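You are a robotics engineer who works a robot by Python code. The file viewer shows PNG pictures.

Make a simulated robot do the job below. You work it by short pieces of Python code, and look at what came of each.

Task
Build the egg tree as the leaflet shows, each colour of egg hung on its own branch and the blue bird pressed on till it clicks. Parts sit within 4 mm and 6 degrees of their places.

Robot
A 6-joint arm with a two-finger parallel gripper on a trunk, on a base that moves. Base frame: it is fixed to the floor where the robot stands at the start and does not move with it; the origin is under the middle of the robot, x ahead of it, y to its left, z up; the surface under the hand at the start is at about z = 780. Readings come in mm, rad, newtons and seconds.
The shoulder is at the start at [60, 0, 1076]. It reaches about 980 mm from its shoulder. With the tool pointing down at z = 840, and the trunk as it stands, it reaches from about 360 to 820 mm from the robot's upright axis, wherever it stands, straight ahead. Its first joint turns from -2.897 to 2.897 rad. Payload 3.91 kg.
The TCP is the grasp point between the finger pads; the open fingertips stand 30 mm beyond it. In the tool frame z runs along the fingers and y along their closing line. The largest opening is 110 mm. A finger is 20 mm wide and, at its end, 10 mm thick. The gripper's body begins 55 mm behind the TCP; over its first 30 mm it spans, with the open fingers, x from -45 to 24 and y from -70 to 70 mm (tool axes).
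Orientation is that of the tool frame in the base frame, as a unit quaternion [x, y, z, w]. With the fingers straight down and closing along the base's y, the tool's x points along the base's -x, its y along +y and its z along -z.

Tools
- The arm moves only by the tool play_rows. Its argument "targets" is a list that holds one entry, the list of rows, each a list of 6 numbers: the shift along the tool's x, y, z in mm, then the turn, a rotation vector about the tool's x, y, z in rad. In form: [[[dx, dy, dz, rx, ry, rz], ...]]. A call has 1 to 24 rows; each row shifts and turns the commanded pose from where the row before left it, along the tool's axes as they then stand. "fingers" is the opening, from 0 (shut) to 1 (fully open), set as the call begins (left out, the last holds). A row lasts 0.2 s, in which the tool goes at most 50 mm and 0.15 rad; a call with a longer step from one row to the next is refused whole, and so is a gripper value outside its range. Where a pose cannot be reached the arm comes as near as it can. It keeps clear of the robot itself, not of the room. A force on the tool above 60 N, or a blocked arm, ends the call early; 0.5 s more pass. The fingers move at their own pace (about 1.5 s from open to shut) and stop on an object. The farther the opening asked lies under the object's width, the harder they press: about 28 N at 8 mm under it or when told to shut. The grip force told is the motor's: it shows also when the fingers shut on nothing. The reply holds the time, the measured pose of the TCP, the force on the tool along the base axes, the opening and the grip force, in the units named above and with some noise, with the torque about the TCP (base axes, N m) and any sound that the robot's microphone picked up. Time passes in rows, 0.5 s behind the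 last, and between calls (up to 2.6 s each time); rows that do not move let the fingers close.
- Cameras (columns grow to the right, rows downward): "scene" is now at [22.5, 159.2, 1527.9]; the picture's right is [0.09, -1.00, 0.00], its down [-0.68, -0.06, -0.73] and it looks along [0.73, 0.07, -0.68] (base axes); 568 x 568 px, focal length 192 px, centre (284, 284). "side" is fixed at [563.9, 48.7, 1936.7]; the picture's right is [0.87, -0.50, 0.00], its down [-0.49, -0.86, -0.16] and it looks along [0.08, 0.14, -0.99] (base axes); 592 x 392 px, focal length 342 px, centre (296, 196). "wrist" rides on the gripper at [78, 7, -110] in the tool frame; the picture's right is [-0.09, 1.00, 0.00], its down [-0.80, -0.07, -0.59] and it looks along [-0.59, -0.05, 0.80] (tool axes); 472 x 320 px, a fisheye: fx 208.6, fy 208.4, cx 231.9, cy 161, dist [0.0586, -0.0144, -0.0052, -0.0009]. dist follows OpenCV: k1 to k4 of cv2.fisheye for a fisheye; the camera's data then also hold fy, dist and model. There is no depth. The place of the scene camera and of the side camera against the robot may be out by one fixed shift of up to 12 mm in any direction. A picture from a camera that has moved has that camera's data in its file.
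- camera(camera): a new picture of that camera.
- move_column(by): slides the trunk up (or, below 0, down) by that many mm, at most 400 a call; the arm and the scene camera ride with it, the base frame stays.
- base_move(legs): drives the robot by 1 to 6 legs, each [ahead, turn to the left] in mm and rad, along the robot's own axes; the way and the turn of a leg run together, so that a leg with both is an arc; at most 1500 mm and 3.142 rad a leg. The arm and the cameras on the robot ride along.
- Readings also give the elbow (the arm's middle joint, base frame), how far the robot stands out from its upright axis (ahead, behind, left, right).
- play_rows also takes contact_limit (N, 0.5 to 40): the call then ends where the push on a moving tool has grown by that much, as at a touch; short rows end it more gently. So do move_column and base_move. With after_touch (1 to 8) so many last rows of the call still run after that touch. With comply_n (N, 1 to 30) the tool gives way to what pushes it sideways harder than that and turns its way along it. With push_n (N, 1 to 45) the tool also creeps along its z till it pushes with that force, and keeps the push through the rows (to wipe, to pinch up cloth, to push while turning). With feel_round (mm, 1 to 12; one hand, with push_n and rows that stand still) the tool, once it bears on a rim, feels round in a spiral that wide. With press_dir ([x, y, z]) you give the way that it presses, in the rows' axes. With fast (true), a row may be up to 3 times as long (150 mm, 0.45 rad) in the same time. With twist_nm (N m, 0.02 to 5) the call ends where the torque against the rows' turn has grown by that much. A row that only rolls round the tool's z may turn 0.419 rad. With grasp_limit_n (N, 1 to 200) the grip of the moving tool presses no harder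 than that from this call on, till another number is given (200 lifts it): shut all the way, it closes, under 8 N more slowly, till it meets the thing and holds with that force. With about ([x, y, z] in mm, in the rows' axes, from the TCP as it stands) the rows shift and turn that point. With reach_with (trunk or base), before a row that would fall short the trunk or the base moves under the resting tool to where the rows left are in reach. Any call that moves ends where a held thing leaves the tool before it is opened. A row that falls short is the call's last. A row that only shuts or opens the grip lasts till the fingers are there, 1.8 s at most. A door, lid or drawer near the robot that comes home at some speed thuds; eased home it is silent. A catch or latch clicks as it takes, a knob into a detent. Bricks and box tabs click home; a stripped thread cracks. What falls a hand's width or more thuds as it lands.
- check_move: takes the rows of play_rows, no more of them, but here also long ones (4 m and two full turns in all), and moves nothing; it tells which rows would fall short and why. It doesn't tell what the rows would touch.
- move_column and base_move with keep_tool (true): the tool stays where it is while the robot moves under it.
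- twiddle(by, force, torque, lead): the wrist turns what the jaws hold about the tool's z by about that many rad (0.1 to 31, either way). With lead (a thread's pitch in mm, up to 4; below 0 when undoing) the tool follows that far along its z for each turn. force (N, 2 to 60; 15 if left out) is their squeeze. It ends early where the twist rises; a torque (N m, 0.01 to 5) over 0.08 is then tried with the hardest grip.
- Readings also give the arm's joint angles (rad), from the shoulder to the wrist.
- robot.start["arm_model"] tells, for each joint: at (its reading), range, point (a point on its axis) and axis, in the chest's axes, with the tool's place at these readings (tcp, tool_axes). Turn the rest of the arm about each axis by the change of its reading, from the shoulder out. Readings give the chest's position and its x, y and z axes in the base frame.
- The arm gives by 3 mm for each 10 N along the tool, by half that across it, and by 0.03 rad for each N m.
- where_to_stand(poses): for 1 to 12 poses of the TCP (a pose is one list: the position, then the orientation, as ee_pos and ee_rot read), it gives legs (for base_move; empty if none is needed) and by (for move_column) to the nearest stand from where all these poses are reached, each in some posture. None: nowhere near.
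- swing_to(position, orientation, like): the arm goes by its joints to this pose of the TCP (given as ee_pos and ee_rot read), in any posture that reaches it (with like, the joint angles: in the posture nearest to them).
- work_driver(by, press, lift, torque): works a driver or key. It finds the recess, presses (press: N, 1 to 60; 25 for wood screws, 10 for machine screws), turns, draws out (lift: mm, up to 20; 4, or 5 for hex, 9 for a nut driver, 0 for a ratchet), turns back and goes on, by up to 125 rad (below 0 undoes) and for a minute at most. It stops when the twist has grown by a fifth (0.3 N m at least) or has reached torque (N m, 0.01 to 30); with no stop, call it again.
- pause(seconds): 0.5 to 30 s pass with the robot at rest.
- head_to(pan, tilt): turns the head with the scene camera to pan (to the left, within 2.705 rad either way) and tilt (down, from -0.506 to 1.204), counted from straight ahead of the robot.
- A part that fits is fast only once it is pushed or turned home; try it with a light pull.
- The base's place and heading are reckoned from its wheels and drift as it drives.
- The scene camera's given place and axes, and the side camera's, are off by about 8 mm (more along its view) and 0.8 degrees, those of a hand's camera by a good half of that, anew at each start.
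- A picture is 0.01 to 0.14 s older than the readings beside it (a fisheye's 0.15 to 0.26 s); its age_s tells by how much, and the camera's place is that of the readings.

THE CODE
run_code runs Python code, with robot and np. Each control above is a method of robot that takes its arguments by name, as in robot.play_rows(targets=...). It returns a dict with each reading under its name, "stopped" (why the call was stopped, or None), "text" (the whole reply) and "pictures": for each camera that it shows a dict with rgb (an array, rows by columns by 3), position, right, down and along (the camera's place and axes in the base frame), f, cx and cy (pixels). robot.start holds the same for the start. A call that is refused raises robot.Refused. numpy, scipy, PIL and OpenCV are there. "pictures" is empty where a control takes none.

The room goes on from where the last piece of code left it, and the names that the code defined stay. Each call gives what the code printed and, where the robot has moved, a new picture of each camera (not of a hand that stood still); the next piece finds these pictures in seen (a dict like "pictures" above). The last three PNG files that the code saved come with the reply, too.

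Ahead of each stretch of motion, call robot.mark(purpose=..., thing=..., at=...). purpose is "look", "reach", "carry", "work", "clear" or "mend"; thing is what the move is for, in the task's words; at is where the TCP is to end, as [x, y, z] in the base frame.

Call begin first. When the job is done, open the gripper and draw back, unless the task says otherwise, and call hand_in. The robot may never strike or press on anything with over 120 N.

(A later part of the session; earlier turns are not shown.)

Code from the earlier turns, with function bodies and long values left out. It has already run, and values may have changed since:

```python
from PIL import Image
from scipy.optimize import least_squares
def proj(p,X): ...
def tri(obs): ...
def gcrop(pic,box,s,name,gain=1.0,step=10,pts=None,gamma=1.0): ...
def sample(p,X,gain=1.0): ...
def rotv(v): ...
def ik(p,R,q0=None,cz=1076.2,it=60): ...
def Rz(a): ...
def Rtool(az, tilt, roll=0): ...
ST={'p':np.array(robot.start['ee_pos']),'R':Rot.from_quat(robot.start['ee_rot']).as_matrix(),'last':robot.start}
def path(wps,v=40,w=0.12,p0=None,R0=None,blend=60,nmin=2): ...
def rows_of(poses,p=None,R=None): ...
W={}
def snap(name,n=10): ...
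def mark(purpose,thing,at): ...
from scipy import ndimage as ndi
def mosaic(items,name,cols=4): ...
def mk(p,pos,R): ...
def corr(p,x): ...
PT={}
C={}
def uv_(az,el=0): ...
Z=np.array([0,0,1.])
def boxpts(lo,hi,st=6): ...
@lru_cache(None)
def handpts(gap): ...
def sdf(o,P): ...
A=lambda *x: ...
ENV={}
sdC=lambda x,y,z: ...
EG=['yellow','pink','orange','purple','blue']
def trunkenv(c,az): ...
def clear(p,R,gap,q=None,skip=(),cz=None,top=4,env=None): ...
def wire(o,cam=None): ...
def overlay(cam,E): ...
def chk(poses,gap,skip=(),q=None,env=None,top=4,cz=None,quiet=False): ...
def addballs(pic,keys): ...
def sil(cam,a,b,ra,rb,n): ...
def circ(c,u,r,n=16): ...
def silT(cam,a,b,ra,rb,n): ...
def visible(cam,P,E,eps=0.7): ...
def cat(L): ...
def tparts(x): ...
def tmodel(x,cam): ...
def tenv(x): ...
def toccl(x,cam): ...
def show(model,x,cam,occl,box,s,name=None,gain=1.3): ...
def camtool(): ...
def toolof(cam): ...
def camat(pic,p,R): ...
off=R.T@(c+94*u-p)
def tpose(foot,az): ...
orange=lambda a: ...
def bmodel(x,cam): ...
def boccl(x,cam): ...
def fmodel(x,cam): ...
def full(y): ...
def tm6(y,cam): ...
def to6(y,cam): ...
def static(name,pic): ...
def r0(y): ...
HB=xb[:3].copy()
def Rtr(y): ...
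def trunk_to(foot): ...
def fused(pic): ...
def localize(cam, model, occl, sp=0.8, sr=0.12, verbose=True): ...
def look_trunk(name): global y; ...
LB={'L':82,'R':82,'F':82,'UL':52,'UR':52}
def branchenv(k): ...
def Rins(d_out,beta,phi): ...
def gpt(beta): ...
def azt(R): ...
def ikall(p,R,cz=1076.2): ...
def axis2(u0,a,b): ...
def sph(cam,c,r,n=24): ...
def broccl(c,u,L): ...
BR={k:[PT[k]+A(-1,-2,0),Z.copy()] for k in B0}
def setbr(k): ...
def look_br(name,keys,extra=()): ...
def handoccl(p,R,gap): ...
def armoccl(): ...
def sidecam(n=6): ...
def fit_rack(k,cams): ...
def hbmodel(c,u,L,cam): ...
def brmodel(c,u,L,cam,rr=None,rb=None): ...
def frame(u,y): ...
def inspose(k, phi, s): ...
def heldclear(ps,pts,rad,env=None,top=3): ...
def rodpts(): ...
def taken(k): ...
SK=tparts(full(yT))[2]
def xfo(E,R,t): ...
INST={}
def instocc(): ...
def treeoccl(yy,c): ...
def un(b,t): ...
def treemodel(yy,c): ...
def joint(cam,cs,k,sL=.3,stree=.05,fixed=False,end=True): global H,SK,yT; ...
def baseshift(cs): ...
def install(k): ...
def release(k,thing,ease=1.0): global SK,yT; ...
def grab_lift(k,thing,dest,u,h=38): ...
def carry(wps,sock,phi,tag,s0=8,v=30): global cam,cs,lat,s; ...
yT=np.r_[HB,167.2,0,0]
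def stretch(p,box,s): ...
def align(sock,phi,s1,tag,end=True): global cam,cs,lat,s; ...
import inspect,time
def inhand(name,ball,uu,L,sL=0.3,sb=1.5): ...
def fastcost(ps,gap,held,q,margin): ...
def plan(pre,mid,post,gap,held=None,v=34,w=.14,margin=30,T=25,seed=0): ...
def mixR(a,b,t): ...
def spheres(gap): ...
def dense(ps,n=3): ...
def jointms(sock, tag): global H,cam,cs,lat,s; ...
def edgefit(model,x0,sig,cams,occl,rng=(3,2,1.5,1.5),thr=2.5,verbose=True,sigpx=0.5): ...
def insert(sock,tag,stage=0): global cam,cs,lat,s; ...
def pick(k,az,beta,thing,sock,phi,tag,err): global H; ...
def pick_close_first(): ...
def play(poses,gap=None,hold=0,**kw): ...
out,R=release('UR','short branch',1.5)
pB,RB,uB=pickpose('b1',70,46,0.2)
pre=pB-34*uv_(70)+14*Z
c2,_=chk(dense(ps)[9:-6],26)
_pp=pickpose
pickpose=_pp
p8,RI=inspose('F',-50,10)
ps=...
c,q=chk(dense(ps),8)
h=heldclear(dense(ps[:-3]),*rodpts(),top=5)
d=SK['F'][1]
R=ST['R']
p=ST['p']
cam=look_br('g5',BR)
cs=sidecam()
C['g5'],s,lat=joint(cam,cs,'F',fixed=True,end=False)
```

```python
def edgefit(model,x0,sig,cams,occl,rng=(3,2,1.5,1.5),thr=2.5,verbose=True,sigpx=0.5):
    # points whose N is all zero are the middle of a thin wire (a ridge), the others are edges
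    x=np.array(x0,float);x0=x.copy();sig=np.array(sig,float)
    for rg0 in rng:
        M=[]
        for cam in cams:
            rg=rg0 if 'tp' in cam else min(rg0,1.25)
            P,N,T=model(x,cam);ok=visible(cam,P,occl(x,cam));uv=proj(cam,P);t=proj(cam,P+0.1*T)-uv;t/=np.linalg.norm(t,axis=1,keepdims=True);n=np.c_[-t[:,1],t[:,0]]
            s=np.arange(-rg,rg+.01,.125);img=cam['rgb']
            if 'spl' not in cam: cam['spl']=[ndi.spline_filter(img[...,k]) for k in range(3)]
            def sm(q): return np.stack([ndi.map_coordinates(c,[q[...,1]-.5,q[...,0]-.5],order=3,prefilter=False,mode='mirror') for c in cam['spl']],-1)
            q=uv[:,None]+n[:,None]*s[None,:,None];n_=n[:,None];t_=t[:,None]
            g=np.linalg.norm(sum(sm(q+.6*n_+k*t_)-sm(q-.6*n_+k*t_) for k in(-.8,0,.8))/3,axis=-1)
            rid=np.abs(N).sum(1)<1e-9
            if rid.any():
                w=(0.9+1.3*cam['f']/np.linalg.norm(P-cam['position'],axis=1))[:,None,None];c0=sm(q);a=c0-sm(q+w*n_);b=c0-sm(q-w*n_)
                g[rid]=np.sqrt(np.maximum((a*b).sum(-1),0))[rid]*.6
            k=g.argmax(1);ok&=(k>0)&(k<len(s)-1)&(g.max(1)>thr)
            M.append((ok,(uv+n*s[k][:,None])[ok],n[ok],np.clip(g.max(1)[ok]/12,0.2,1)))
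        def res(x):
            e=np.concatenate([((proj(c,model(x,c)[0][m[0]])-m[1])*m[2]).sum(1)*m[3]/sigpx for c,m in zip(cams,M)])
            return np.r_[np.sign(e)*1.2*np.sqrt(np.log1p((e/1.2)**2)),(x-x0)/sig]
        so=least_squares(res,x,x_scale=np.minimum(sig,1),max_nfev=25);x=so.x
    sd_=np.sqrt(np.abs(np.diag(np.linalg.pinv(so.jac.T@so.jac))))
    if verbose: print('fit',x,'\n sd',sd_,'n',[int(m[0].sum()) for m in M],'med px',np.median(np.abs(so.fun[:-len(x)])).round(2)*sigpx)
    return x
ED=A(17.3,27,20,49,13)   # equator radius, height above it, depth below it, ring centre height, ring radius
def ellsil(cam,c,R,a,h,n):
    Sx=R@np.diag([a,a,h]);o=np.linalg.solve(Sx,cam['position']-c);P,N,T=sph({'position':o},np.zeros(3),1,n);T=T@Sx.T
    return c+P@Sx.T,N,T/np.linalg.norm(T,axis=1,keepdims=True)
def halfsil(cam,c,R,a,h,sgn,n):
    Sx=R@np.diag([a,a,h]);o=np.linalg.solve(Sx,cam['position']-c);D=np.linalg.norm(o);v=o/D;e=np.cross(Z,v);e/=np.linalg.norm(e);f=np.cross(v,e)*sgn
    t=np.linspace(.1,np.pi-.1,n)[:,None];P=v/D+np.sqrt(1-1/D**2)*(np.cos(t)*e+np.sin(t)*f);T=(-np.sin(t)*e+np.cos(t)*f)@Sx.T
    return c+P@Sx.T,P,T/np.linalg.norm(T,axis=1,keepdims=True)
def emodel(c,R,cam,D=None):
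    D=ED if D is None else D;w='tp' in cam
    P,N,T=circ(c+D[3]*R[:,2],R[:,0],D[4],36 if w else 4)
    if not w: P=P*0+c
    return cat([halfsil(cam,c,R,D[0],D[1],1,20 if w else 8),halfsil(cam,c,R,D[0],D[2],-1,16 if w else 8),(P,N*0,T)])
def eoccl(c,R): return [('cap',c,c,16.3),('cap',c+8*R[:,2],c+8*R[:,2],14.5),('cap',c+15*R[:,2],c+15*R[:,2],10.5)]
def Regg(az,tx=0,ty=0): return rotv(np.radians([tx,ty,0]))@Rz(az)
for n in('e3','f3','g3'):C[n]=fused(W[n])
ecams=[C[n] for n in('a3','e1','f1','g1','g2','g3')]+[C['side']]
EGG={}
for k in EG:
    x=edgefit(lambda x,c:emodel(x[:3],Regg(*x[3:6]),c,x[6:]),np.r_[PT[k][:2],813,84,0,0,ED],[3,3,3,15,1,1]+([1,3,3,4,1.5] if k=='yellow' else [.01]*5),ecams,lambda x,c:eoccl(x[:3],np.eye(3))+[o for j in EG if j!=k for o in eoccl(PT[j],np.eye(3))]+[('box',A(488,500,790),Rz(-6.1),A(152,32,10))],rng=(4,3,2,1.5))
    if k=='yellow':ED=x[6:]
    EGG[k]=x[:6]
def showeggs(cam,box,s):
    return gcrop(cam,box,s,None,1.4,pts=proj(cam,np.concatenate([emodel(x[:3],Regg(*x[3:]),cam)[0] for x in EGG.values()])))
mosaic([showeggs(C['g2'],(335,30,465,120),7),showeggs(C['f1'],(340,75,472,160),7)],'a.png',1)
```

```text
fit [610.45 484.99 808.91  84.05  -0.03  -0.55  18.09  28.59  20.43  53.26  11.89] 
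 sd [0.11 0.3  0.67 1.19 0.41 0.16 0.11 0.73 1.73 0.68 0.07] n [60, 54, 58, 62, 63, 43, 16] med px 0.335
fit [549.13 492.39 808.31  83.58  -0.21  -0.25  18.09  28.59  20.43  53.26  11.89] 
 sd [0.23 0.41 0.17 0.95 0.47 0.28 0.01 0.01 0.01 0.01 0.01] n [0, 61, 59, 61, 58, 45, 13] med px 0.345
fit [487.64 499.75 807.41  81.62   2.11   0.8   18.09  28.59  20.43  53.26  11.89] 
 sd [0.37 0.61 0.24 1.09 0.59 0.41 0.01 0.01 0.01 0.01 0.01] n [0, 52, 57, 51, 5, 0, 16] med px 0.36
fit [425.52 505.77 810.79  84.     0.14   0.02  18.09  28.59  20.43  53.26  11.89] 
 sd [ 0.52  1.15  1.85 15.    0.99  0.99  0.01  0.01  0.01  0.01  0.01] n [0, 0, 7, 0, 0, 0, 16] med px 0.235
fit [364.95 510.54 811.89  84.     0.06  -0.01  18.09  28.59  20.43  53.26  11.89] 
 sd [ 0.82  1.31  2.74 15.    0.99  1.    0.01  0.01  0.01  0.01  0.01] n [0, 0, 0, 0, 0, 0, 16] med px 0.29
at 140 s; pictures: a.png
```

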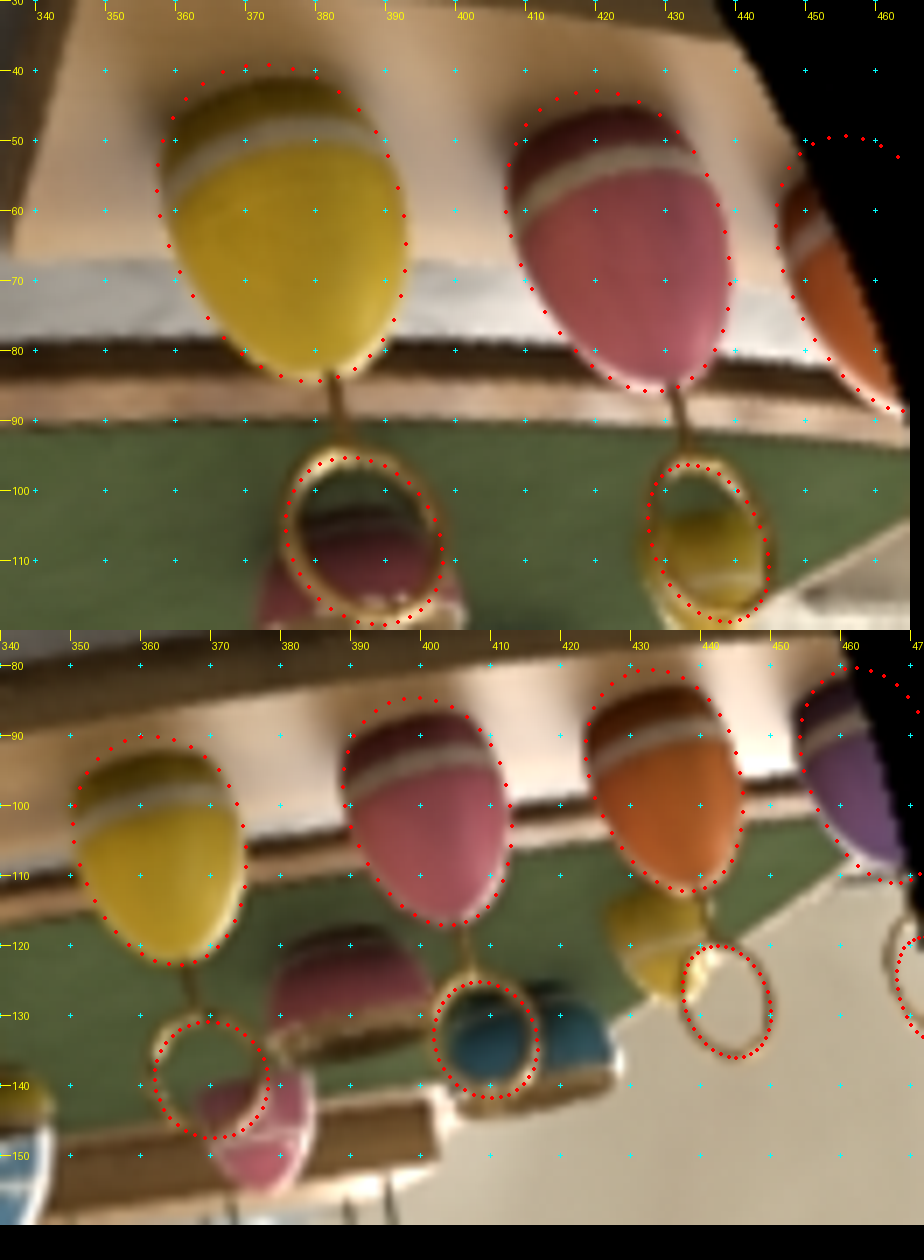

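```python
X=tri([(C['a3'],345.9,29.8),(C['g1'],323.6,70.2)]);print('egg rack corner',X,tri([(C['a3'],380.3,44.5),(C['g1'],323.6,70.2)]),tri([(C['a3'],345.9,29.8),(C['g1'],329.2,38.2)]))
for i,k in enumerate(EG): EGG[k]=np.r_[A(610.5,485.2)+i*A(-61.5,6.6),808.2,83.8,0,0]
ENV['eggrack']=('box',A(487.5,498.4,788),Rz(-6.15),A(155,31,9));ENV['nest']=('box',A(520,880,830),Rz(-5),A(230,200,50))
def eggenv(k,c,R): return {k:('cap',c,c+3*R[:,2],18.2),k+'top':('cap',c+14*R[:,2],c+14*R[:,2],14.8),k+'ring':('cyl',c+ED[3]*R[:,2]-1.5*R[:,0],c+ED[3]*R[:,2]+1.5*R[:,0],13.2)}
for k in EG: ENV.update(eggenv(k,EGG[k][:3],Regg(*EGG[k][3:])))
SK0=tparts(full(np.r_[HB,167.1,0,0]))[2];SKsave=SK;SK=SK0
ENV.update(tenv(full(np.r_[HB,167.1,0,0])))
for k in SK0: install(k)
SK=SKsave
WH={'blue':'R','purple':'UL','orange':'UR','pink':'L','yellow':'F'};ORDER=list(WH)
def ecen(tilt,roll): return A((3 if roll==0 else -3)*(tilt>10),0,24.)
def eggpose(c,az,tilt,roll): R=Rtool(az,tilt,roll);return c-R@ecen(tilt,roll),R
def hangc(k,t,drop=0): b,d=INST[WH[k]];return b+t*d-(ED[3]+drop)*Z
EB=dict(ENV);CAND={};t0=time.time()
for k in ORDER:
    for n in(k,k+'top',k+'ring'):EB.pop(n)
    b,d=INST[WH[k]];baz=np.degrees(np.arctan2(d[1],d[0]));res=[]
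    En=lambda c:{a:o for a,o in EB.items() if a in('leaflet','wall','candle') or sdf(o,c[None])[0]<260}
    E1,E2=En(EGG[k][:3]),En(b);E1.pop('eggrack');E1.pop('table')
    for tilt in(35,50):
      for az in range(-66,130,15):
        for roll in(0,180):
            p,R=eggpose(EGG[k][:3],az,tilt,roll)
            if clear(p,R,46,env=E1,top=1)[0][0]<7:continue
            for flip in(0,180):
                az2=(az+baz-83.8+flip+180)%360-180
                if abs(az2)>115:continue
                p2,R2=eggpose(hangc(k,15,5),az2,tilt,roll);p3,_=eggpose(hangc(k,50),az2,tilt,roll)
                if clear(p2,R2,50,env=E2,top=1)[0][0]<10:continue
                for q in ikall(p,R):
                    if q[5]<0.25 or abs(q[6])>2.85:continue
                    for q2 in ikall(p2,R2):
                        if q2[5]<0.25 or abs(q2[6])>2.85:continue
                        q3,e=ik(p3,R2,q2)
                        if e>.003 or q3[3]<.55:continue
                        c1=clear(p,R,46,q,env=E1,top=1)[0];c2=min(clear(p2,R2,50,q2,env=E2,top=1)[0],clear(p3,R2,36,q3,env=E2,top=1)[0])
                        res.append((min(c1[0]*1.5,c2[0],22)-3*np.linalg.norm((q-q2)[4:]),tilt,az,roll,round(az2),c1,c2,q[3:],q3[3:]))
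    res.sort(key=lambda x:-x[0]);CAND[k]=res;print(k,round(baz),round(time.time()-t0))
    for x in res[:6]:print('  ',*x[1:])
    EB.update(eggenv('E_'+k,hangc(k,12,7),Regg(baz)))
```

```text
egg rack corner (array([645.14, 438.77, 828.87]), array([15.52, 15.52])) (array([648.71, 513.37, 799.14]), array([0.08, 0.08])) (array([641.96, 447.05, 798.33]), array([0.39, 0.39]))
blue -103 1
   50 -66 180 107 (9.3, 'purple', 'finger') (20.0, 'BRball', 'finger') [ 0.95 -0.55  1.62 -0.57] [0.91 0.63 1.75 0.76]
   50 39 180 32 (11.8, 'leaflet', 'body') (15.4, 'BRball', 'finger') [ 2.09 -2.54  0.7  -0.15] [1.89 1.51 0.71 0.86]
   35 39 180 32 (13.3, 'purple', 'finger') (11.4, 'BR', 'body') [ 1.99 -2.24  0.32 -0.5 ] [1.79 0.99 0.59 1.4 ]
   35 24 180 17 (21.3, 'purple', 'finger') (10.2, 'BRball', 'finger') [ 1.93 -1.72  0.41 -0.74] [1.87 1.09 0.39 1.55]
   50 24 180 17 (22.5, 'purple', 'finger') (11.5, 'BRball', 'finger') [ 2.   -2.09  0.71 -0.3 ] [2.   1.89 0.54 0.72]
   35 24 0 17 (21.3, 'purple', 'finger') (10.2, 'BRball', 'finger') [ 1.93 -1.72  0.41  2.4 ] [ 1.87  1.09  0.39 -1.59]
purple 43 2
   50 -36 180 -77 (22.7, 'orange', 'finger') (11.3, 'BULball', 'finger') [ 1.3  -0.91  1.21 -0.74] [ 0.87 -0.87  1.47 -1.27]
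   50 -36 0 -77 (22.7, 'orange', 'finger') (11.3, 'BULball', 'finger') [ 1.3  -0.91  1.21  2.41] [ 0.88 -0.87  1.47  1.87]
   35 -36 180 -77 (21.4, 'orange', 'finger') (10.0, 'BULball', 'finger') [ 1.38 -0.73  1.01 -0.88] [ 0.85 -0.62  1.42 -1.39]
   35 -36 0 -77 (21.4, 'orange', 'finger') (10.0, 'BULball', 'finger') [ 1.38 -0.73  1.01  2.26] [ 0.85 -0.62  1.42  1.75]
   50 -21 180 -62 (29.3, 'orange', 'finger') (7.1, 'BULball', 'finger') [ 1.5  -1.12  1.02 -0.71] [ 1.16 -0.96  1.19 -1.31]
   50 -21 0 -62 (29.3, 'orange', 'finger') (7.1, 'BULball', 'finger') [ 1.5  -1.12  1.02  2.43] [ 1.16 -0.96  1.19  1.83]
orange -68 2
   50 24 180 52 (21.1, 'leaflet', 'flange') (11.5, 'BURball', 'finger') [ 1.87 -2.28  0.6  -0.36] [1.43 1.02 1.04 1.29]
   35 24 180 52 (21.3, 'pink', 'finger') (10.2, 'BURball', 'finger') [ 1.76 -1.68  0.3  -0.99] [1.32 0.68 1.03 1.59]
   35 24 0 52 (21.3, 'pink', 'finger') (10.2, 'BURball', 'finger') [ 1.76 -1.69  0.3   2.15] [ 1.32  0.68  1.03 -1.55]
   50 9 180 37 (29.2, 'pink', 'finger') (7.4, 'BURball', 'finger') [ 1.76 -1.82  0.68 -0.56] [1.6  1.15 0.79 1.36]
   50 24 0 52 (21.1, 'leaflet', 'flange') (11.5, 'BURball', 'finger') [ 1.87 -2.28  0.6   2.79] [ 1.43  1.02  1.04 -1.85]
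   50 9 0 37 (29.2, 'pink', 'finger') (7.4, 'BURball', 'finger') [ 1.76 -1.82  0.68  2.58] [ 1.6   1.14  0.79 -1.79]
pink 77 3
   50 -51 180 -58 (14.6, 'yellow', 'finger') (15.3, 'BLball', 'finger') [ 0.77 -0.81  1.45 -0.93] [ 1.4  -1.07  1.05 -1.02]
   50 -51 0 -58 (14.6, 'yellow', 'finger') (15.3, 'BLball', 'finger') [ 0.77 -0.81  1.45  2.21] [ 1.4  -1.07  1.05  2.12]
   35 -51 0 -58 (13.4, 'yellow', 'finger') (11.5, 'BL', 'body') [ 0.92 -0.62  1.25  2.14] [ 1.36 -0.76  0.95  1.85]
   35 -51 180 -58 (13.4, 'yellow', 'finger') (11.4, 'BL', 'body') [ 0.92 -0.62  1.25 -1.  ] [ 1.36 -0.76  0.95 -1.29]
   50 -36 0 -43 (22.7, 'yellow', 'finger') (11.3, 'BLball', 'finger') [ 1.08 -0.97  1.19  2.22] [ 1.58 -1.27  0.83  2.14]
   50 -36 180 -43 (22.7, 'yellow', 'finger') (11.3, 'BLball', 'finger') [ 1.08 -0.97  1.19 -0.92] [ 1.58 -1.27  0.83 -1.01]
yellow 167 5
   50 9 180 -88 (17.0, 'leaflet', 'fore') (7.4, 'BFball', 'finger') [ 1.54 -1.83  0.55 -0.75] [ 1.77 -0.86  1.25 -0.71]
   50 9 0 -88 (17.0, 'leaflet', 'fore') (7.4, 'BFball', 'finger') [ 1.54 -1.83  0.55  2.39] [ 1.77 -0.86  1.25  2.43]
   35 129 180 32 (30.6, 'leaflet', 'fore') (4.2, 'leaflet', 'body') [0.75 0.64 1.24 1.17] [2.22 1.34 0.37 1.25]
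   35 9 180 -88 (13.1, 'leaflet', 'fore') (1.9, 'BFball', 'finger') [ 1.42 -1.08  0.42 -1.52] [ 1.81 -0.68  1.07 -0.88]
   35 9 0 -88 (13.0, 'leaflet', 'fore') (1.9, 'BFball', 'finger') [ 1.42 -1.08  0.42  1.63] [ 1.81 -0.68  1.07  2.26]
   35 -36 180 47 (54.8, 'leaflet', 'fore') (7.7, 'leaflet', 'body') [ 0.94 -0.71  1.07 -1.23] [2.14 1.14 0.55 1.18]
at 140 s; pictures: none, as the robot has not moved
```

```python
ENV['eggrack']=('box',A(487.5,497.5,789),Rz(-6.15),A(159,33.5,9.7))
def ecen(tilt,roll): return A(4.5 if roll==0 else -4.5,0,24.5)
EB=dict(ENV)
for k,azs in zip(ORDER,[range(10,51,8),range(-50,-19,7),range(8,45,7),range(-58,-29,7),range(10,60,7)]):
    for n in(k,k+'top',k+'ring'):EB.pop(n)
    b,d=INST[WH[k]];baz=np.degrees(np.arctan2(d[1],d[0]));res=[]
    En=lambda c:{a:o for a,o in EB.items() if a in('leaflet','wall','candle') or sdf(o,c[None])[0]<260}
    E1,E2=En(EGG[k][:3]),En(b);E1.pop('table')
    for tilt in(45,50,55,60):
      for az in azs:
        p,R=eggpose(EGG[k][:3],az,tilt,180);az2=[a for a in[(az+baz-83.8+f+180)%360-180 for f in(0,180)] if abs(a)<(95 if k=='purple' else 90) and (k!='purple' or a<0)][0]
        p2,R2=eggpose(hangc(k,17,3),az2,tilt,180);p3,_=eggpose(hangc(k,50),az2,tilt,180)
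        for q in ikall(p,R):
            if q[5]<0.25:continue
            for q2 in ikall(p2,R2):
                if q2[5]<0.25:continue
                q3,e=ik(p3,R2,q2)
                if e>.003 or q3[3]<.55:continue
                c1=clear(p,R,46,q,env=E1,top=1,skip=('eggrack',))[0];c2=min(clear(p2,R2,46,q2,env=E2,top=1)[0],clear(p2,R2,36,q2,env=E2,top=1)[0],clear(p3,R2,36,q3,env=E2,top=1)[0])
                res.append((min(c1[0]*.8,c2[0]),tilt,az,round(az2),c1,c2,q[3:],q3[3:]))
    res.sort(key=lambda x:-x[0]);print(k)
    for x in res[:6]:print('  ',*x[1:])
    EB.update(eggenv('E_'+k,hangc(k,12,7),Regg(baz)))
```

```text
blue
   45 34 27 (15.8, 'purple', 'finger') (12.7, 'BRball', 'finger') [ 2.04 -2.33  0.57 -0.28] [1.89 1.45 0.58 1.01]
   50 34 27 (16.6, 'purple', 'finger') (12.6, 'BRball', 'finger') [ 2.06 -2.39  0.7  -0.2 ] [1.93 1.62 0.65 0.83]
   55 34 27 (16.7, 'leaflet', 'body') (12.1, 'BRball', 'finger') [ 2.08 -2.43  0.82 -0.14] [1.95 1.75 0.73 0.69]
   60 34 27 (13.9, 'leaflet', 'body') (11.8, 'BRball', 'finger') [ 2.09 -2.45  0.95 -0.1 ] [1.98 1.85 0.82 0.57]
   50 26 19 (20.9, 'purple', 'finger') (10.5, 'BRball', 'finger') [ 2.02 -2.15  0.71 -0.29] [1.99 1.83 0.56 0.75]
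   45 26 19 (20.2, 'purple', 'finger') (10.4, 'BRball', 'finger') [ 2.   -2.08  0.6  -0.38] [1.95 1.63 0.48 0.96]
purple
   45 -43 -84 (17.5, 'orange', 'finger') (11.7, 'BULball', 'finger') [ 1.24 -0.78  1.23 -0.76] [ 0.7  -0.76  1.59 -1.29]
   50 -43 -84 (18.3, 'orange', 'finger') (11.6, 'BULball', 'finger') [ 1.2  -0.83  1.31 -0.73] [ 0.69 -0.84  1.61 -1.27]
   55 -43 -84 (19.1, 'orange', 'finger') (11.3, 'BULball', 'finger') [ 1.16 -0.88  1.38 -0.71] [ 0.68 -0.92  1.64 -1.25]
   60 -43 -84 (14.2, 'eggrack', 'body') (10.9, 'BULball', 'finger') [ 1.12 -0.92  1.46 -0.7 ] [ 0.67 -1.    1.67 -1.23]
   50 -36 -77 (22.2, 'orange', 'finger') (10.0, 'BULball', 'finger') [ 1.3  -0.91  1.21 -0.74] [ 0.87 -0.87  1.47 -1.27]
   55 -36 -77 (21.9, 'eggrack', 'body') (9.9, 'BULball', 'finger') [ 1.27 -0.96  1.28 -0.71] [ 0.88 -0.95  1.49 -1.23]
orange
   45 29 57 (15.1, 'leaflet', 'flange') (11.2, 'BURball', 'finger') [ 1.86 -2.35  0.46 -0.4 ] [1.33 0.88 1.11 1.36]
   50 22 50 (23.1, 'pink', 'finger') (9.6, 'BURball', 'finger') [ 1.86 -2.21  0.61 -0.39] [1.45 1.04 1.01 1.31]
   55 22 50 (21.9, 'eggrack', 'body') (9.6, 'BURball', 'finger') [ 1.88 -2.29  0.72 -0.3 ] [1.48 1.15 1.03 1.2 ]
   60 22 50 (14.2, 'eggrack', 'body') (9.5, 'BURball', 'finger') [ 1.89 -2.34  0.84 -0.23] [1.51 1.26 1.07 1.11]
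   45 22 50 (22.4, 'pink', 'finger') (9.4, 'BURball', 'finger') [ 1.83 -2.1   0.5  -0.52] [1.42 0.92 1.   1.41]
   60 15 43 (14.2, 'eggrack', 'body') (8.6, 'BURball', 'finger') [ 1.84 -2.13  0.85 -0.31] [1.6  1.35 0.95 1.1 ]
pink
   55 -51 -58 (15.1, 'yellow', 'finger') (13.4, 'BLball', 'finger') [ 0.7  -0.87  1.52 -0.93] [ 1.4  -1.15  1.1  -0.95]
   45 -44 -51 (17.0, 'yellow', 'finger') (12.0, 'BLball', 'finger') [ 0.97 -0.81  1.26 -0.96] [ 1.47 -1.05  0.91 -1.13]
   50 -44 -51 (17.7, 'yellow', 'finger') (11.9, 'BLball', 'finger') [ 0.93 -0.88  1.32 -0.93] [ 1.49 -1.15  0.95 -1.02]
   55 -44 -51 (18.6, 'yellow', 'finger') (11.5, 'BLball', 'finger') [ 0.89 -0.94  1.39 -0.91] [ 1.5  -1.25  1.   -0.93]
   50 -51 -58 (14.2, 'yellow', 'finger') (13.8, 'BLball', 'finger') [ 0.77 -0.81  1.45 -0.93] [ 1.4  -1.07  1.05 -1.03]
   60 -51 -58 (14.2, 'eggrack', 'body') (13.2, 'BLball', 'finger') [ 0.63 -0.94  1.6  -0.94] [ 1.4  -1.23  1.16 -0.88]
yellow
   60 10 -87 (14.2, 'eggrack', 'body') (7.9, 'BFball', 'finger') [ 1.59 -2.1   0.73 -0.49] [ 1.76 -0.97  1.37 -0.63]
   55 10 -87 (15.4, 'leaflet', 'fore') (7.6, 'BFball', 'finger') [ 1.57 -2.    0.63 -0.59] [ 1.77 -0.93  1.3  -0.67]
   50 10 -87 (14.9, 'leaflet', 'fore') (7.1, 'BFball', 'finger') [ 1.54 -1.86  0.54 -0.74] [ 1.79 -0.88  1.24 -0.71]
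   45 10 -87 (13.5, 'leaflet', 'fore') (5.1, 'BFball', 'finger') [ 1.51 -1.66  0.47 -0.94] [ 1.8  -0.82  1.18 -0.77]
   45 17 -80 (-1.5, 'leaflet', 'fore') (8.1, 'BFball', 'finger') [ 1.56 -1.88  0.39 -0.84] [ 1.86 -0.89  1.1  -0.79]
   45 59 -38 (-3.0, 'leaflet', 'fore') (-1.7, 'leaflet', 'body') [1.59 2.15 0.33 0.69] [ 2.22 -1.54  0.63 -0.8 ]
at 140 s; pictures: none, as the robot has not moved
```

```python
EP={'blue':(30,48),'purple':(-37,50),'orange':(24,48),'pink':(-45,50),'yellow':(12,52)}
pE,RE=eggpose(EGG['blue'][:3],*EP['blue'],180);pre=pE-42*RE[:,2]+6*Z
R=ST['R'];d=SK['F'][1];out=ST['p']+25*d-22*R[:,2]
ps=plan([(out,R)],[(A(540,280,1110),mixR(R,RE,.4)),(A(400,500,1020),mixR(R,RE,.85))],[(pre,RE)],46,margin=34,T=22);c,q=chk(dense(ps),26,top=6);c2,_=chk(dense(ps)[9:-6],46)
print(robot.check_move(targets=[rows_of(ps[::2]+ps[-1:]+[(pE,RE)])])['text'])
```

```text
plan 904 2562 1387 [(array([ 426.,  317., 1135.]), array([ 1., 37.])), (array([267., 472., 883.]), array([34., 40.]))]
n 72 ikerr 0.0 maxdq 0.07 min|q5| 0.49 qend [-1.26  0.74  0.    2.13 -2.18  0.66 -0.3 ] [(6.0, 'BF', 'finger', 0), (10.6, 'BFball', 'finger', 0), (11.7, 'bluering', 'finger', 71), (19.0, 'bluetop', 'finger', 71), (22.4, 'blue', 'finger', 71), (29.5, 'leaflet', 'body', 9)]
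n 57 ikerr 0.0 maxdq 0.14 min|q5| 0.49 qend [-1.3   0.66  0.    2.19 -2.11  0.56 -0.44] [(29.5, 'leaflet', 'body', 0), (45.3, 'bluering', 'finger', 56), (49.3, 'BF', 'finger', 0), (51.7, 'strut0', 'finger', 30)]
every row is in reach
at 140 s; pictures: scene, wrist, side
```

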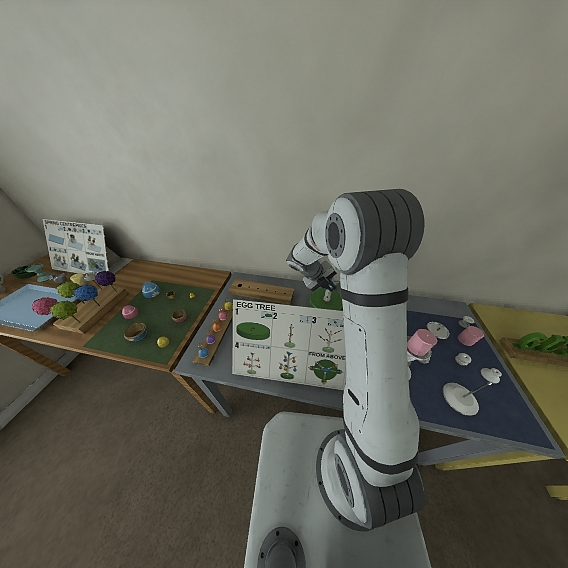

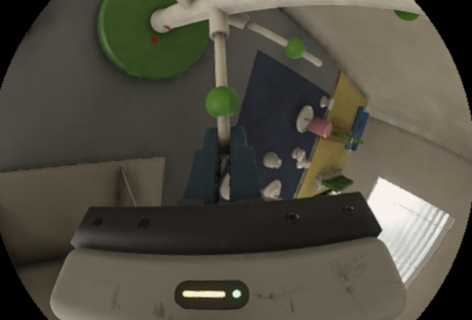

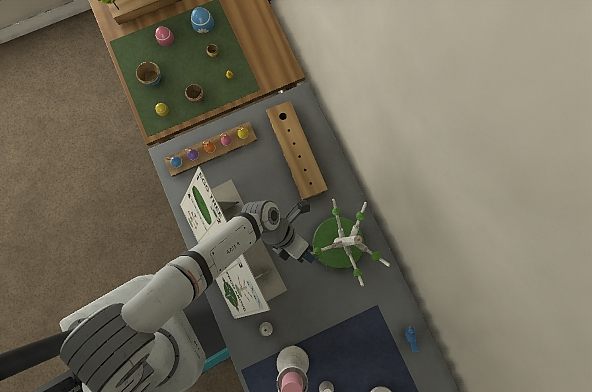

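```python
out,R=release('F','long branch',1.0)
mark('reach','blue egg',pE);play(ps,gap=47,hold=1)
def fit_egg(k,cams):
    x=edgefit(lambda x,c:emodel(x[:3],Regg(*x[3:6]),c),EGG[k],[2,2,.7,4,1,1],cams,lambda x,c:eoccl(x[:3],np.eye(3))+[o for j in EGG if j!=k for o in eoccl(EGG[j][:3],np.eye(3))]+[ENV['eggrack']]+c.get('held',[]),rng=(5,3,2,1.5))
    return x
cam=look_br('h1',BR);x=fit_egg('blue',[cam]);print('err',cam['tp']-ST['p']);EGG['blue']=x
showeggs(cam,(130,0,330,200),5).save('a.png')
```

```text
stopped: None | pos [ 580.4   30.1 1022.1] err [-0.68  0.52  0.16] rerr(deg) [0.08 0.06 0.24] F [-0.2, -0.2, -0.1] T [0.03, -0.01, -0.02] gap 25.8 0.1 q [-0.312, 0.463, 0.0, 1.909, -0.909, 0.962, -2.567] chest [-0.1, -1.1, 1076.5]
   extra {'mean force': [-0.05, -0.32, -0.05], "joints allow a turn about the tool's z of": [5.585, -0.349]}
stopped: None | pos [322.7 487.1 860.8] err [-1.61 -1.3  -1.24] rerr(deg) [0.19 0.13 0.3 ] F [-1.2, 0.5, 0.7] T [0.02, -0.01, 0.0] gap 46.5 0.1 q [-1.262, 0.742, 0.0, 2.138, -2.199, 0.661, -0.283] chest [-0.2, -1.0, 1076.5]
   extra {'mean force': [0.11, -0.16, -0.34], "joints allow a turn about the tool's z of": [3.316, -2.618]}
h1 cam in tool [  79.22    6.97 -108.28] sd [0. 0. 0.] imgsd 3.462784140585361
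fit [362.78 512.28 808.92  83.25   0.61  -0.25] 
 sd [0.23 0.21 0.58 0.77 0.22 0.3 ] n [66] med px 0.44
err [-0.52 -0.65 -0.71]
at 147 s; pictures: scene, wrist, side, a.png
```

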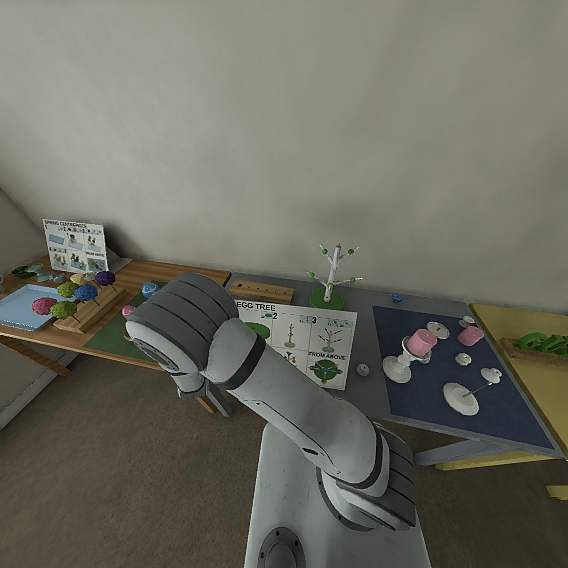

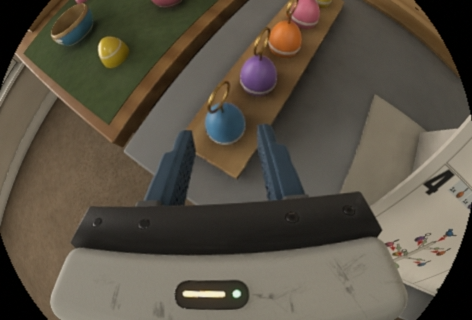

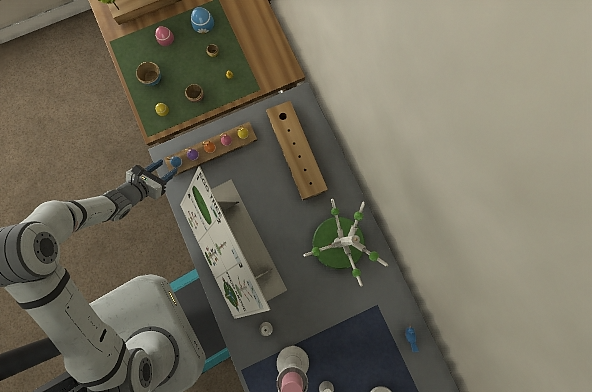

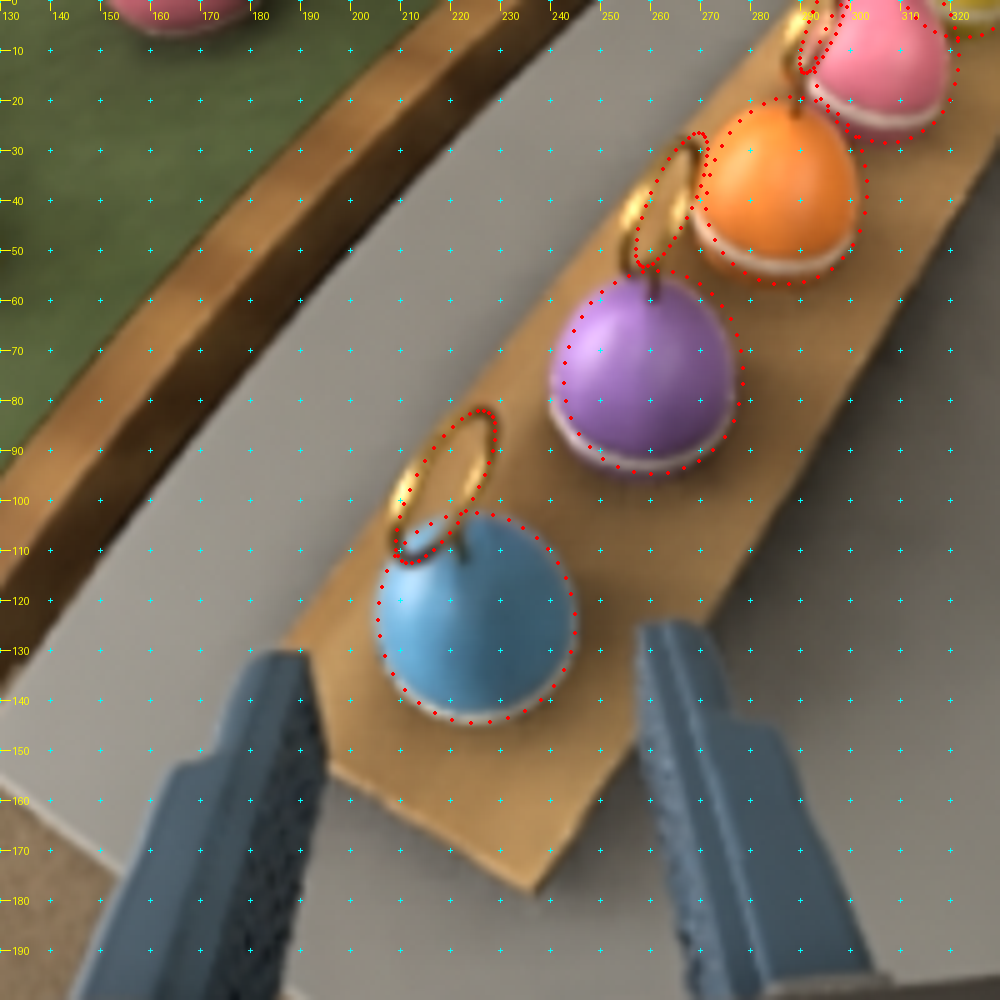

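```python
TL,TR,BL,BR_=PT['LTL'],PT['LTR'],PT['LBL'],PT['LBR']
def leaf(p,name,gain,a=(-.05,1.05),b=(-.05,1.05),Wd=1000):
    Hh=int(Wd*(b[1]-b[0])/(a[1]-a[0])*297/420)
    a_,b_=np.meshgrid(np.linspace(*a,Wd),np.linspace(*b,Hh));a_=a_[...,None];b_=b_[...,None]
    Image.fromarray(sample(p,(TL*(1-a_)+TR*a_)*(1-b_)+(BL*(1-a_)+BR_*a_)*b_,gain)).save(name)
leaf(C['h1'],'b.png',1.2,(0,.5),(.5,1.02))
def egg_inhand(name,c,R):
    cam=camat(W[name],np.zeros(3),np.eye(3))
    x=edgefit(lambda x,cm:emodel(x[:3],R@rotv(np.radians(x[3:])),cm),np.r_[c*[1,0,1],0,0,0],[1.5,.5,1.5,4,4,4],[cam],lambda x,cm:eoccl(x[:3],R),rng=(5,3,2,1.5))
    return {'c':x[:3],'R':R@rotv(np.radians(x[3:]))},show(lambda x,cm:emodel(x[:3],R@rotv(np.radians(x[3:])),cm),x,cam,lambda x,cm:eoccl(x[:3],R),(175,80,275,180),7)
def hangpose(k,t,drop=0):
    b,d=INST[WH[k]];baz=np.degrees(np.arctan2(d[1],d[0]));f=0 if k in('purple','pink') else 180
    R=Rz(baz+f)@HE['R'].T;return hangc(k,t,drop)-R@HE['c'],R
def pick_egg(k,tag):
    global HE
    pE,RE=eggpose(EGG[k][:3],*EP[k],180);err=0.6*(C[tag+'1']['tp']-ST['p'])
    ps=path([(pE-err-6*RE[:,2]+1*Z,RE)],v=14)+[(pE-err,RE)];c,q=chk(ps,47,skip=(k,k+'top','eggrack'));assert c>6
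    r=play(ps,hold=1);assert np.linalg.norm(r['wrist_force'])<4
    cam=look_br(tag+'2',BR);x=fit_egg(k,[cam]);ct=cam['tR'].T@(x[:3]-cam['tp']);print('egg in tool',ct)
    dlt=ct-ecen(1,180);assert np.linalg.norm(dlt)<5;dw=RE@dlt;dw[2]=max(dw[2],-1.0)
    r=play([(ST['p']+dw,RE)],gap=0,hold=5,grasp_limit_n=14);assert 31<r['finger_gap']<38
    HE={'c':ecen(1,180),'R':RE.T@Regg(*x[3:])}
    mark('carry',k+' egg',hangpose(k,15,5)[0]);p=ST['p'].copy();r=play([(p+t*Z,RE) for t in(2,6,12,20,28,34)],hold=1)
    snap(tag+'3');HE,im=egg_inhand(tag+'3',HE['c'],HE['R']);im.save('a.png')
    EGG.pop(k)
    for n in(k,k+'top',k+'ring'):ENV.pop(n)
pick_egg('blue','h')
```

```text
n 6 ikerr 0.0 maxdq 0.03 min|q5| 0.65 qend [-1.22  0.85  0.    2.03 -2.24  0.65 -0.28] [(19.0, 'bluering', 'finger', 0), (19.3, 'purple', 'finger', 5), (22.6, 'table', 'finger', 5), (22.8, 'purpletop', 'finger', 5)]
stopped: None | pos [347.8 503.7 828.1] err [-2.14 -1.37 -0.99] rerr(deg) [0.19 0.13 0.3 ] F [0.5, 0.9, -0.1] T [0.01, 0.03, 0.01] gap 46.5 0.1 q [-1.218, 0.845, 0.0, 2.042, -2.257, 0.658, -0.262] chest [-0.2, -1.0, 1076.5]
   extra {"joints allow a turn about the tool's z of": [3.142, -2.618]}
h2 cam in tool [  79.02    8.39 -110.15] sd [0. 0. 0.] imgsd 3.440609083014165
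fit [363.37 512.38 808.81  83.98   0.68  -0.68] 
 sd [0.17 0.16 0.45 0.53 0.17 0.19] n [65] med px 0.325
egg in tool [-3.42 -0.29 26.59]
stopped: None | pos [349.8 505.1 827.4] err [-1.96 -1.36 -1.09] rerr(deg) [0.19 0.13 0.3 ] F [-0.4, -1.1, 1.4] T [0.0, -0.01, 0.02] gap 34.9 13.3 q [-1.216, 0.848, 0.0, 2.037, -2.255, 0.656, -0.267] chest [-0.2, -1.1, 1076.5]
   extra {'mean force': [0.27, -0.06, 0.17], "joints allow a turn about the tool's z of": [3.142, -2.618]}
stopped: None | pos [348.8 503.5 861.9] err [-2.96 -2.96 -0.59] rerr(deg) [-0.02  0.07  0.21] F [0.6, -0.1, -0.3] T [0.02, 0.02, 0.01] gap 34.9 13.6 q [-1.216, 0.764, 0.0, 2.063, -2.192, 0.62, -0.344] chest [-0.1, -1.0, 1076.5]
   extra {"joints allow a turn about the tool's z of": [3.316, -2.618]}
h3 cam in tool [  78.11    7.3  -108.38] sd [0. 0. 0.] imgsd 2.8051503383812824
fit [-4.22  0.16 23.77 -0.54  0.78 -3.6 ] 
 sd [0.36 0.15 0.53 0.24 0.19 0.56] n [55] med px 0.3
at 151 s; pictures: scene, wrist, side, b.png, a.png
```

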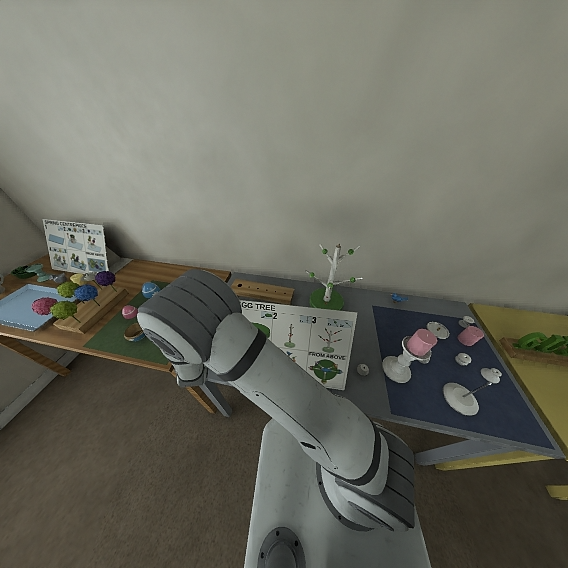

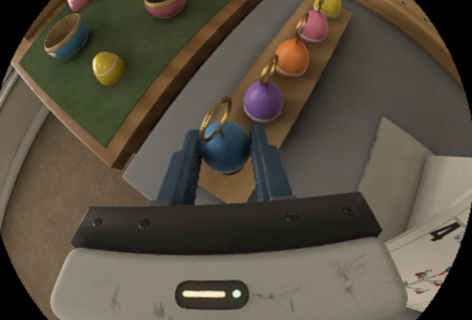

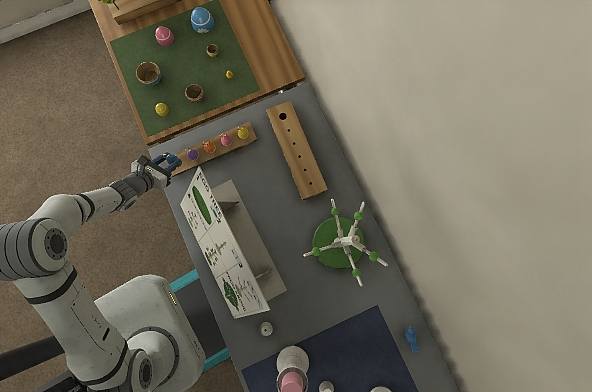

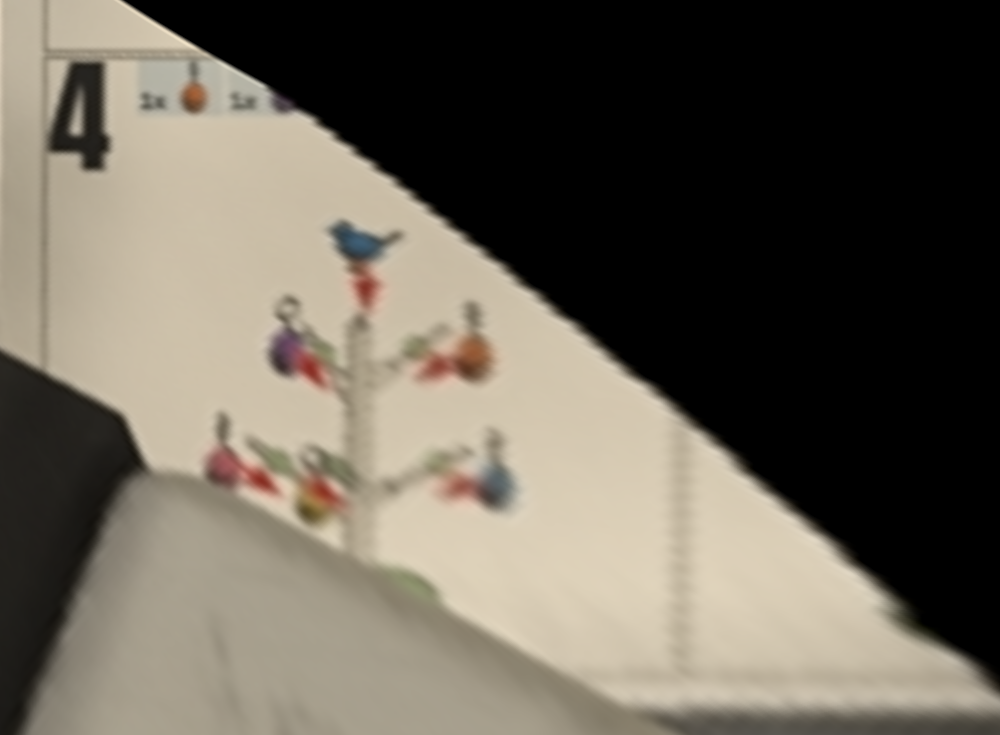

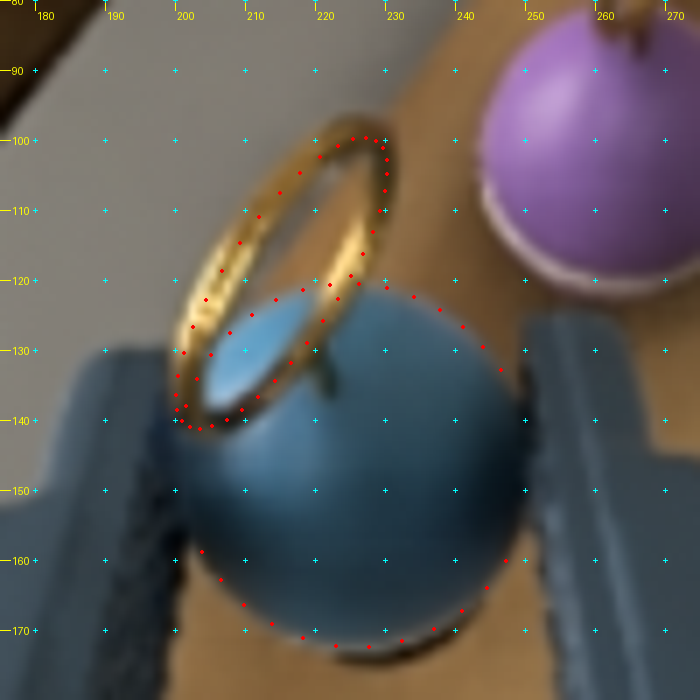

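```python
def eggpts(): return HE['c']+np.outer([0,14,53],HE['R'][:,2]),A(20,15,13)
def fit_branch(k,cams,sig=(1.5,1.5,1.5,1.5,1.5),verbose=True):
    b,d=INST[k];L=LB[k]-24
    oth=to6(yT,cams[0])+[o for j,(c,u) in INST.items() if j!=k for o in broccl(c,u,LB[j]-20)]+[o for j,o in ENV.items() if j.startswith('E_')]
    x=edgefit(lambda x,cm:brmodel(x[:3],axis2(d,x[3],x[4]),L,cm),np.r_[b,0,0],sig,cams,lambda x,cm:broccl(x[:3],axis2(d,x[3],x[4]),L)+oth+cm.get('held',[]),rng=(5,3,2,1.5),verbose=False)
    u=axis2(d,x[3],x[4])
    if verbose:print(k,'ball',x[:3],'moved',x[:3]-b,'az,el',np.degrees([np.arctan2(u[1],u[0]),np.arcsin(u[2])]))
    return x[:3],u
def look_hang(k,tag,update=True):
    global HE
    cam=look_br(tag,BR);HE,im=egg_inhand(tag,HE['c'],HE['R']);c=cam['tp']+cam['tR']@HE['c'];R=cam['tR']@HE['R']
    cam['held']=eoccl(c,R)+[eggenv('e',c,R)['ering']];cs=sidecam();b,u=fit_branch(WH[k],[cam,cs])
    if update: INST[WH[k]]=(b,u)
    rc=c+ED[3]*R[:,2];hd=u*[1,1,0];hd/=np.linalg.norm(hd);t=(rc-b)@hd/(u@hd);off=rc-b-t*u
    print('ring at t',round(t,1),'side',round(off@np.cross(Z,hd),1),'up',round(off[2],1),'egg tilt',np.degrees(R[:2,2]),'err',cam['tp']-ST['p'])
    pts=lambda cm:proj(cm,np.r_[brmodel(b,u,30,cm)[0],circ(b+38.5*u,u,4,10)[0],circ(rc,R[:,0],ED[4],24)[0]]);uv=proj(cs,rc).astype(int)
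    mosaic([gcrop(cam,(120,30,330,190),4,None,1.3,pts=pts(cam),step=20),gcrop(cs,(uv[0]-28,uv[1]-30,uv[0]+28,uv[1]+30),10,None,1.3,pts=pts(cs))],'a.png',2)
    return cam,t,off
def carry_egg(k,mid,tag,T=25,pre=None,margin=32):
    global cam,t_,off,ps
    pH,RH=hangpose(k,54);R=ST['R']
    ps=plan([(ST['p']+(A(-10,0,25) if pre is None else pre),R)],[(A(*p),mixR(R,RH,f) if np.isscalar(f) else f) for p,f in mid],[(hangpose(k,76)[0],RH),(pH,RH)],36,eggpts(),margin=margin,T=T,v=38)
    c,q=chk(dense(ps),36);h=heldclear(dense(ps[:-3]),*eggpts(),top=4);print(h)
    ok=robot.check_move(targets=[rows_of(ps[::2]+ps[-1:]+[hangpose(k,15,5)])])['text'];print(ok)
    assert c>15 and h[0][0]>10 and 'every row' in ok
    r=play(ps,hold=2);assert not r['stopped'];cam,t_,off=look_hang(k,tag+'4')
carry_egg('blue',[((380,470,1090),Rtool(30,32,180)),((560,60,1130),Rtool(25,28,180)),((600,-170,1060),Rtool(24,40,180))],'h',T=35)
```

```text
plan 942 66253 4124 [(array([ 386.,  377., 1156.]), array([16., 51.])), (array([ 587.,  -66., 1082.]), array([-30.,  39.])), (array([ 713.,  -91., 1037.]), array([-11.,  46.]))]
n 93 ikerr 0.0 maxdq 0.11 min|q5| 0.01 qend [ 0.42  0.6   0.    1.9  -1.63 -0.61 -2.19] [(-3.7, 'BR', 'finger', 84), (2.2, 'BRball', 'finger', 83), (25.7, 'purplering', 'finger', 0), (28.9, 'trunk2', 'body', 77)]
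[(-0.9, 'BR', 83), (10.2, 'BRball', 82), (11.4, 'BURball', 75), (18.9, 'BUR', 75)]
would fall short: row 14, 15, 16, 17, 18 (row 14: the arm can't take that pose from this posture; short by 29.0 mm and 0.14 rad; another posture of the arm reaches the last pose; with reach_with the robot looks for a place from which the rows are in reach)
Traceback (most recent call last):
  File "code63", line 28, in <module>
    carry_egg('blue',[((380,470,1090),Rtool(30,32,180)),((560,60,1130),Rtool(25,28,180)),((600,-170,1060),Rtool(24,40,180))],'h',T=35)
    ~~~~~~~~~^^^^^^^^^^^^^^^^^^^^^^^^^^^^^^^^^^^^^^^^^^^^^^^^^^^^^^^^^^^^^^^^^^^^^^^^^^^^^^^^^^^^^^^^^^^^^^^^^^^^^^^^^^^^^^^^^^^^^^^^^
  File "code63", line 26, in carry_egg
    assert c>15 and h[0][0]>10 and 'every row' in ok
           ^^^^^^^^^^^^^^^^^^^^^^^^^^^^^^^^^^^^^^^^^
AssertionError
at 151 s; pictures: scene, wrist, side
```

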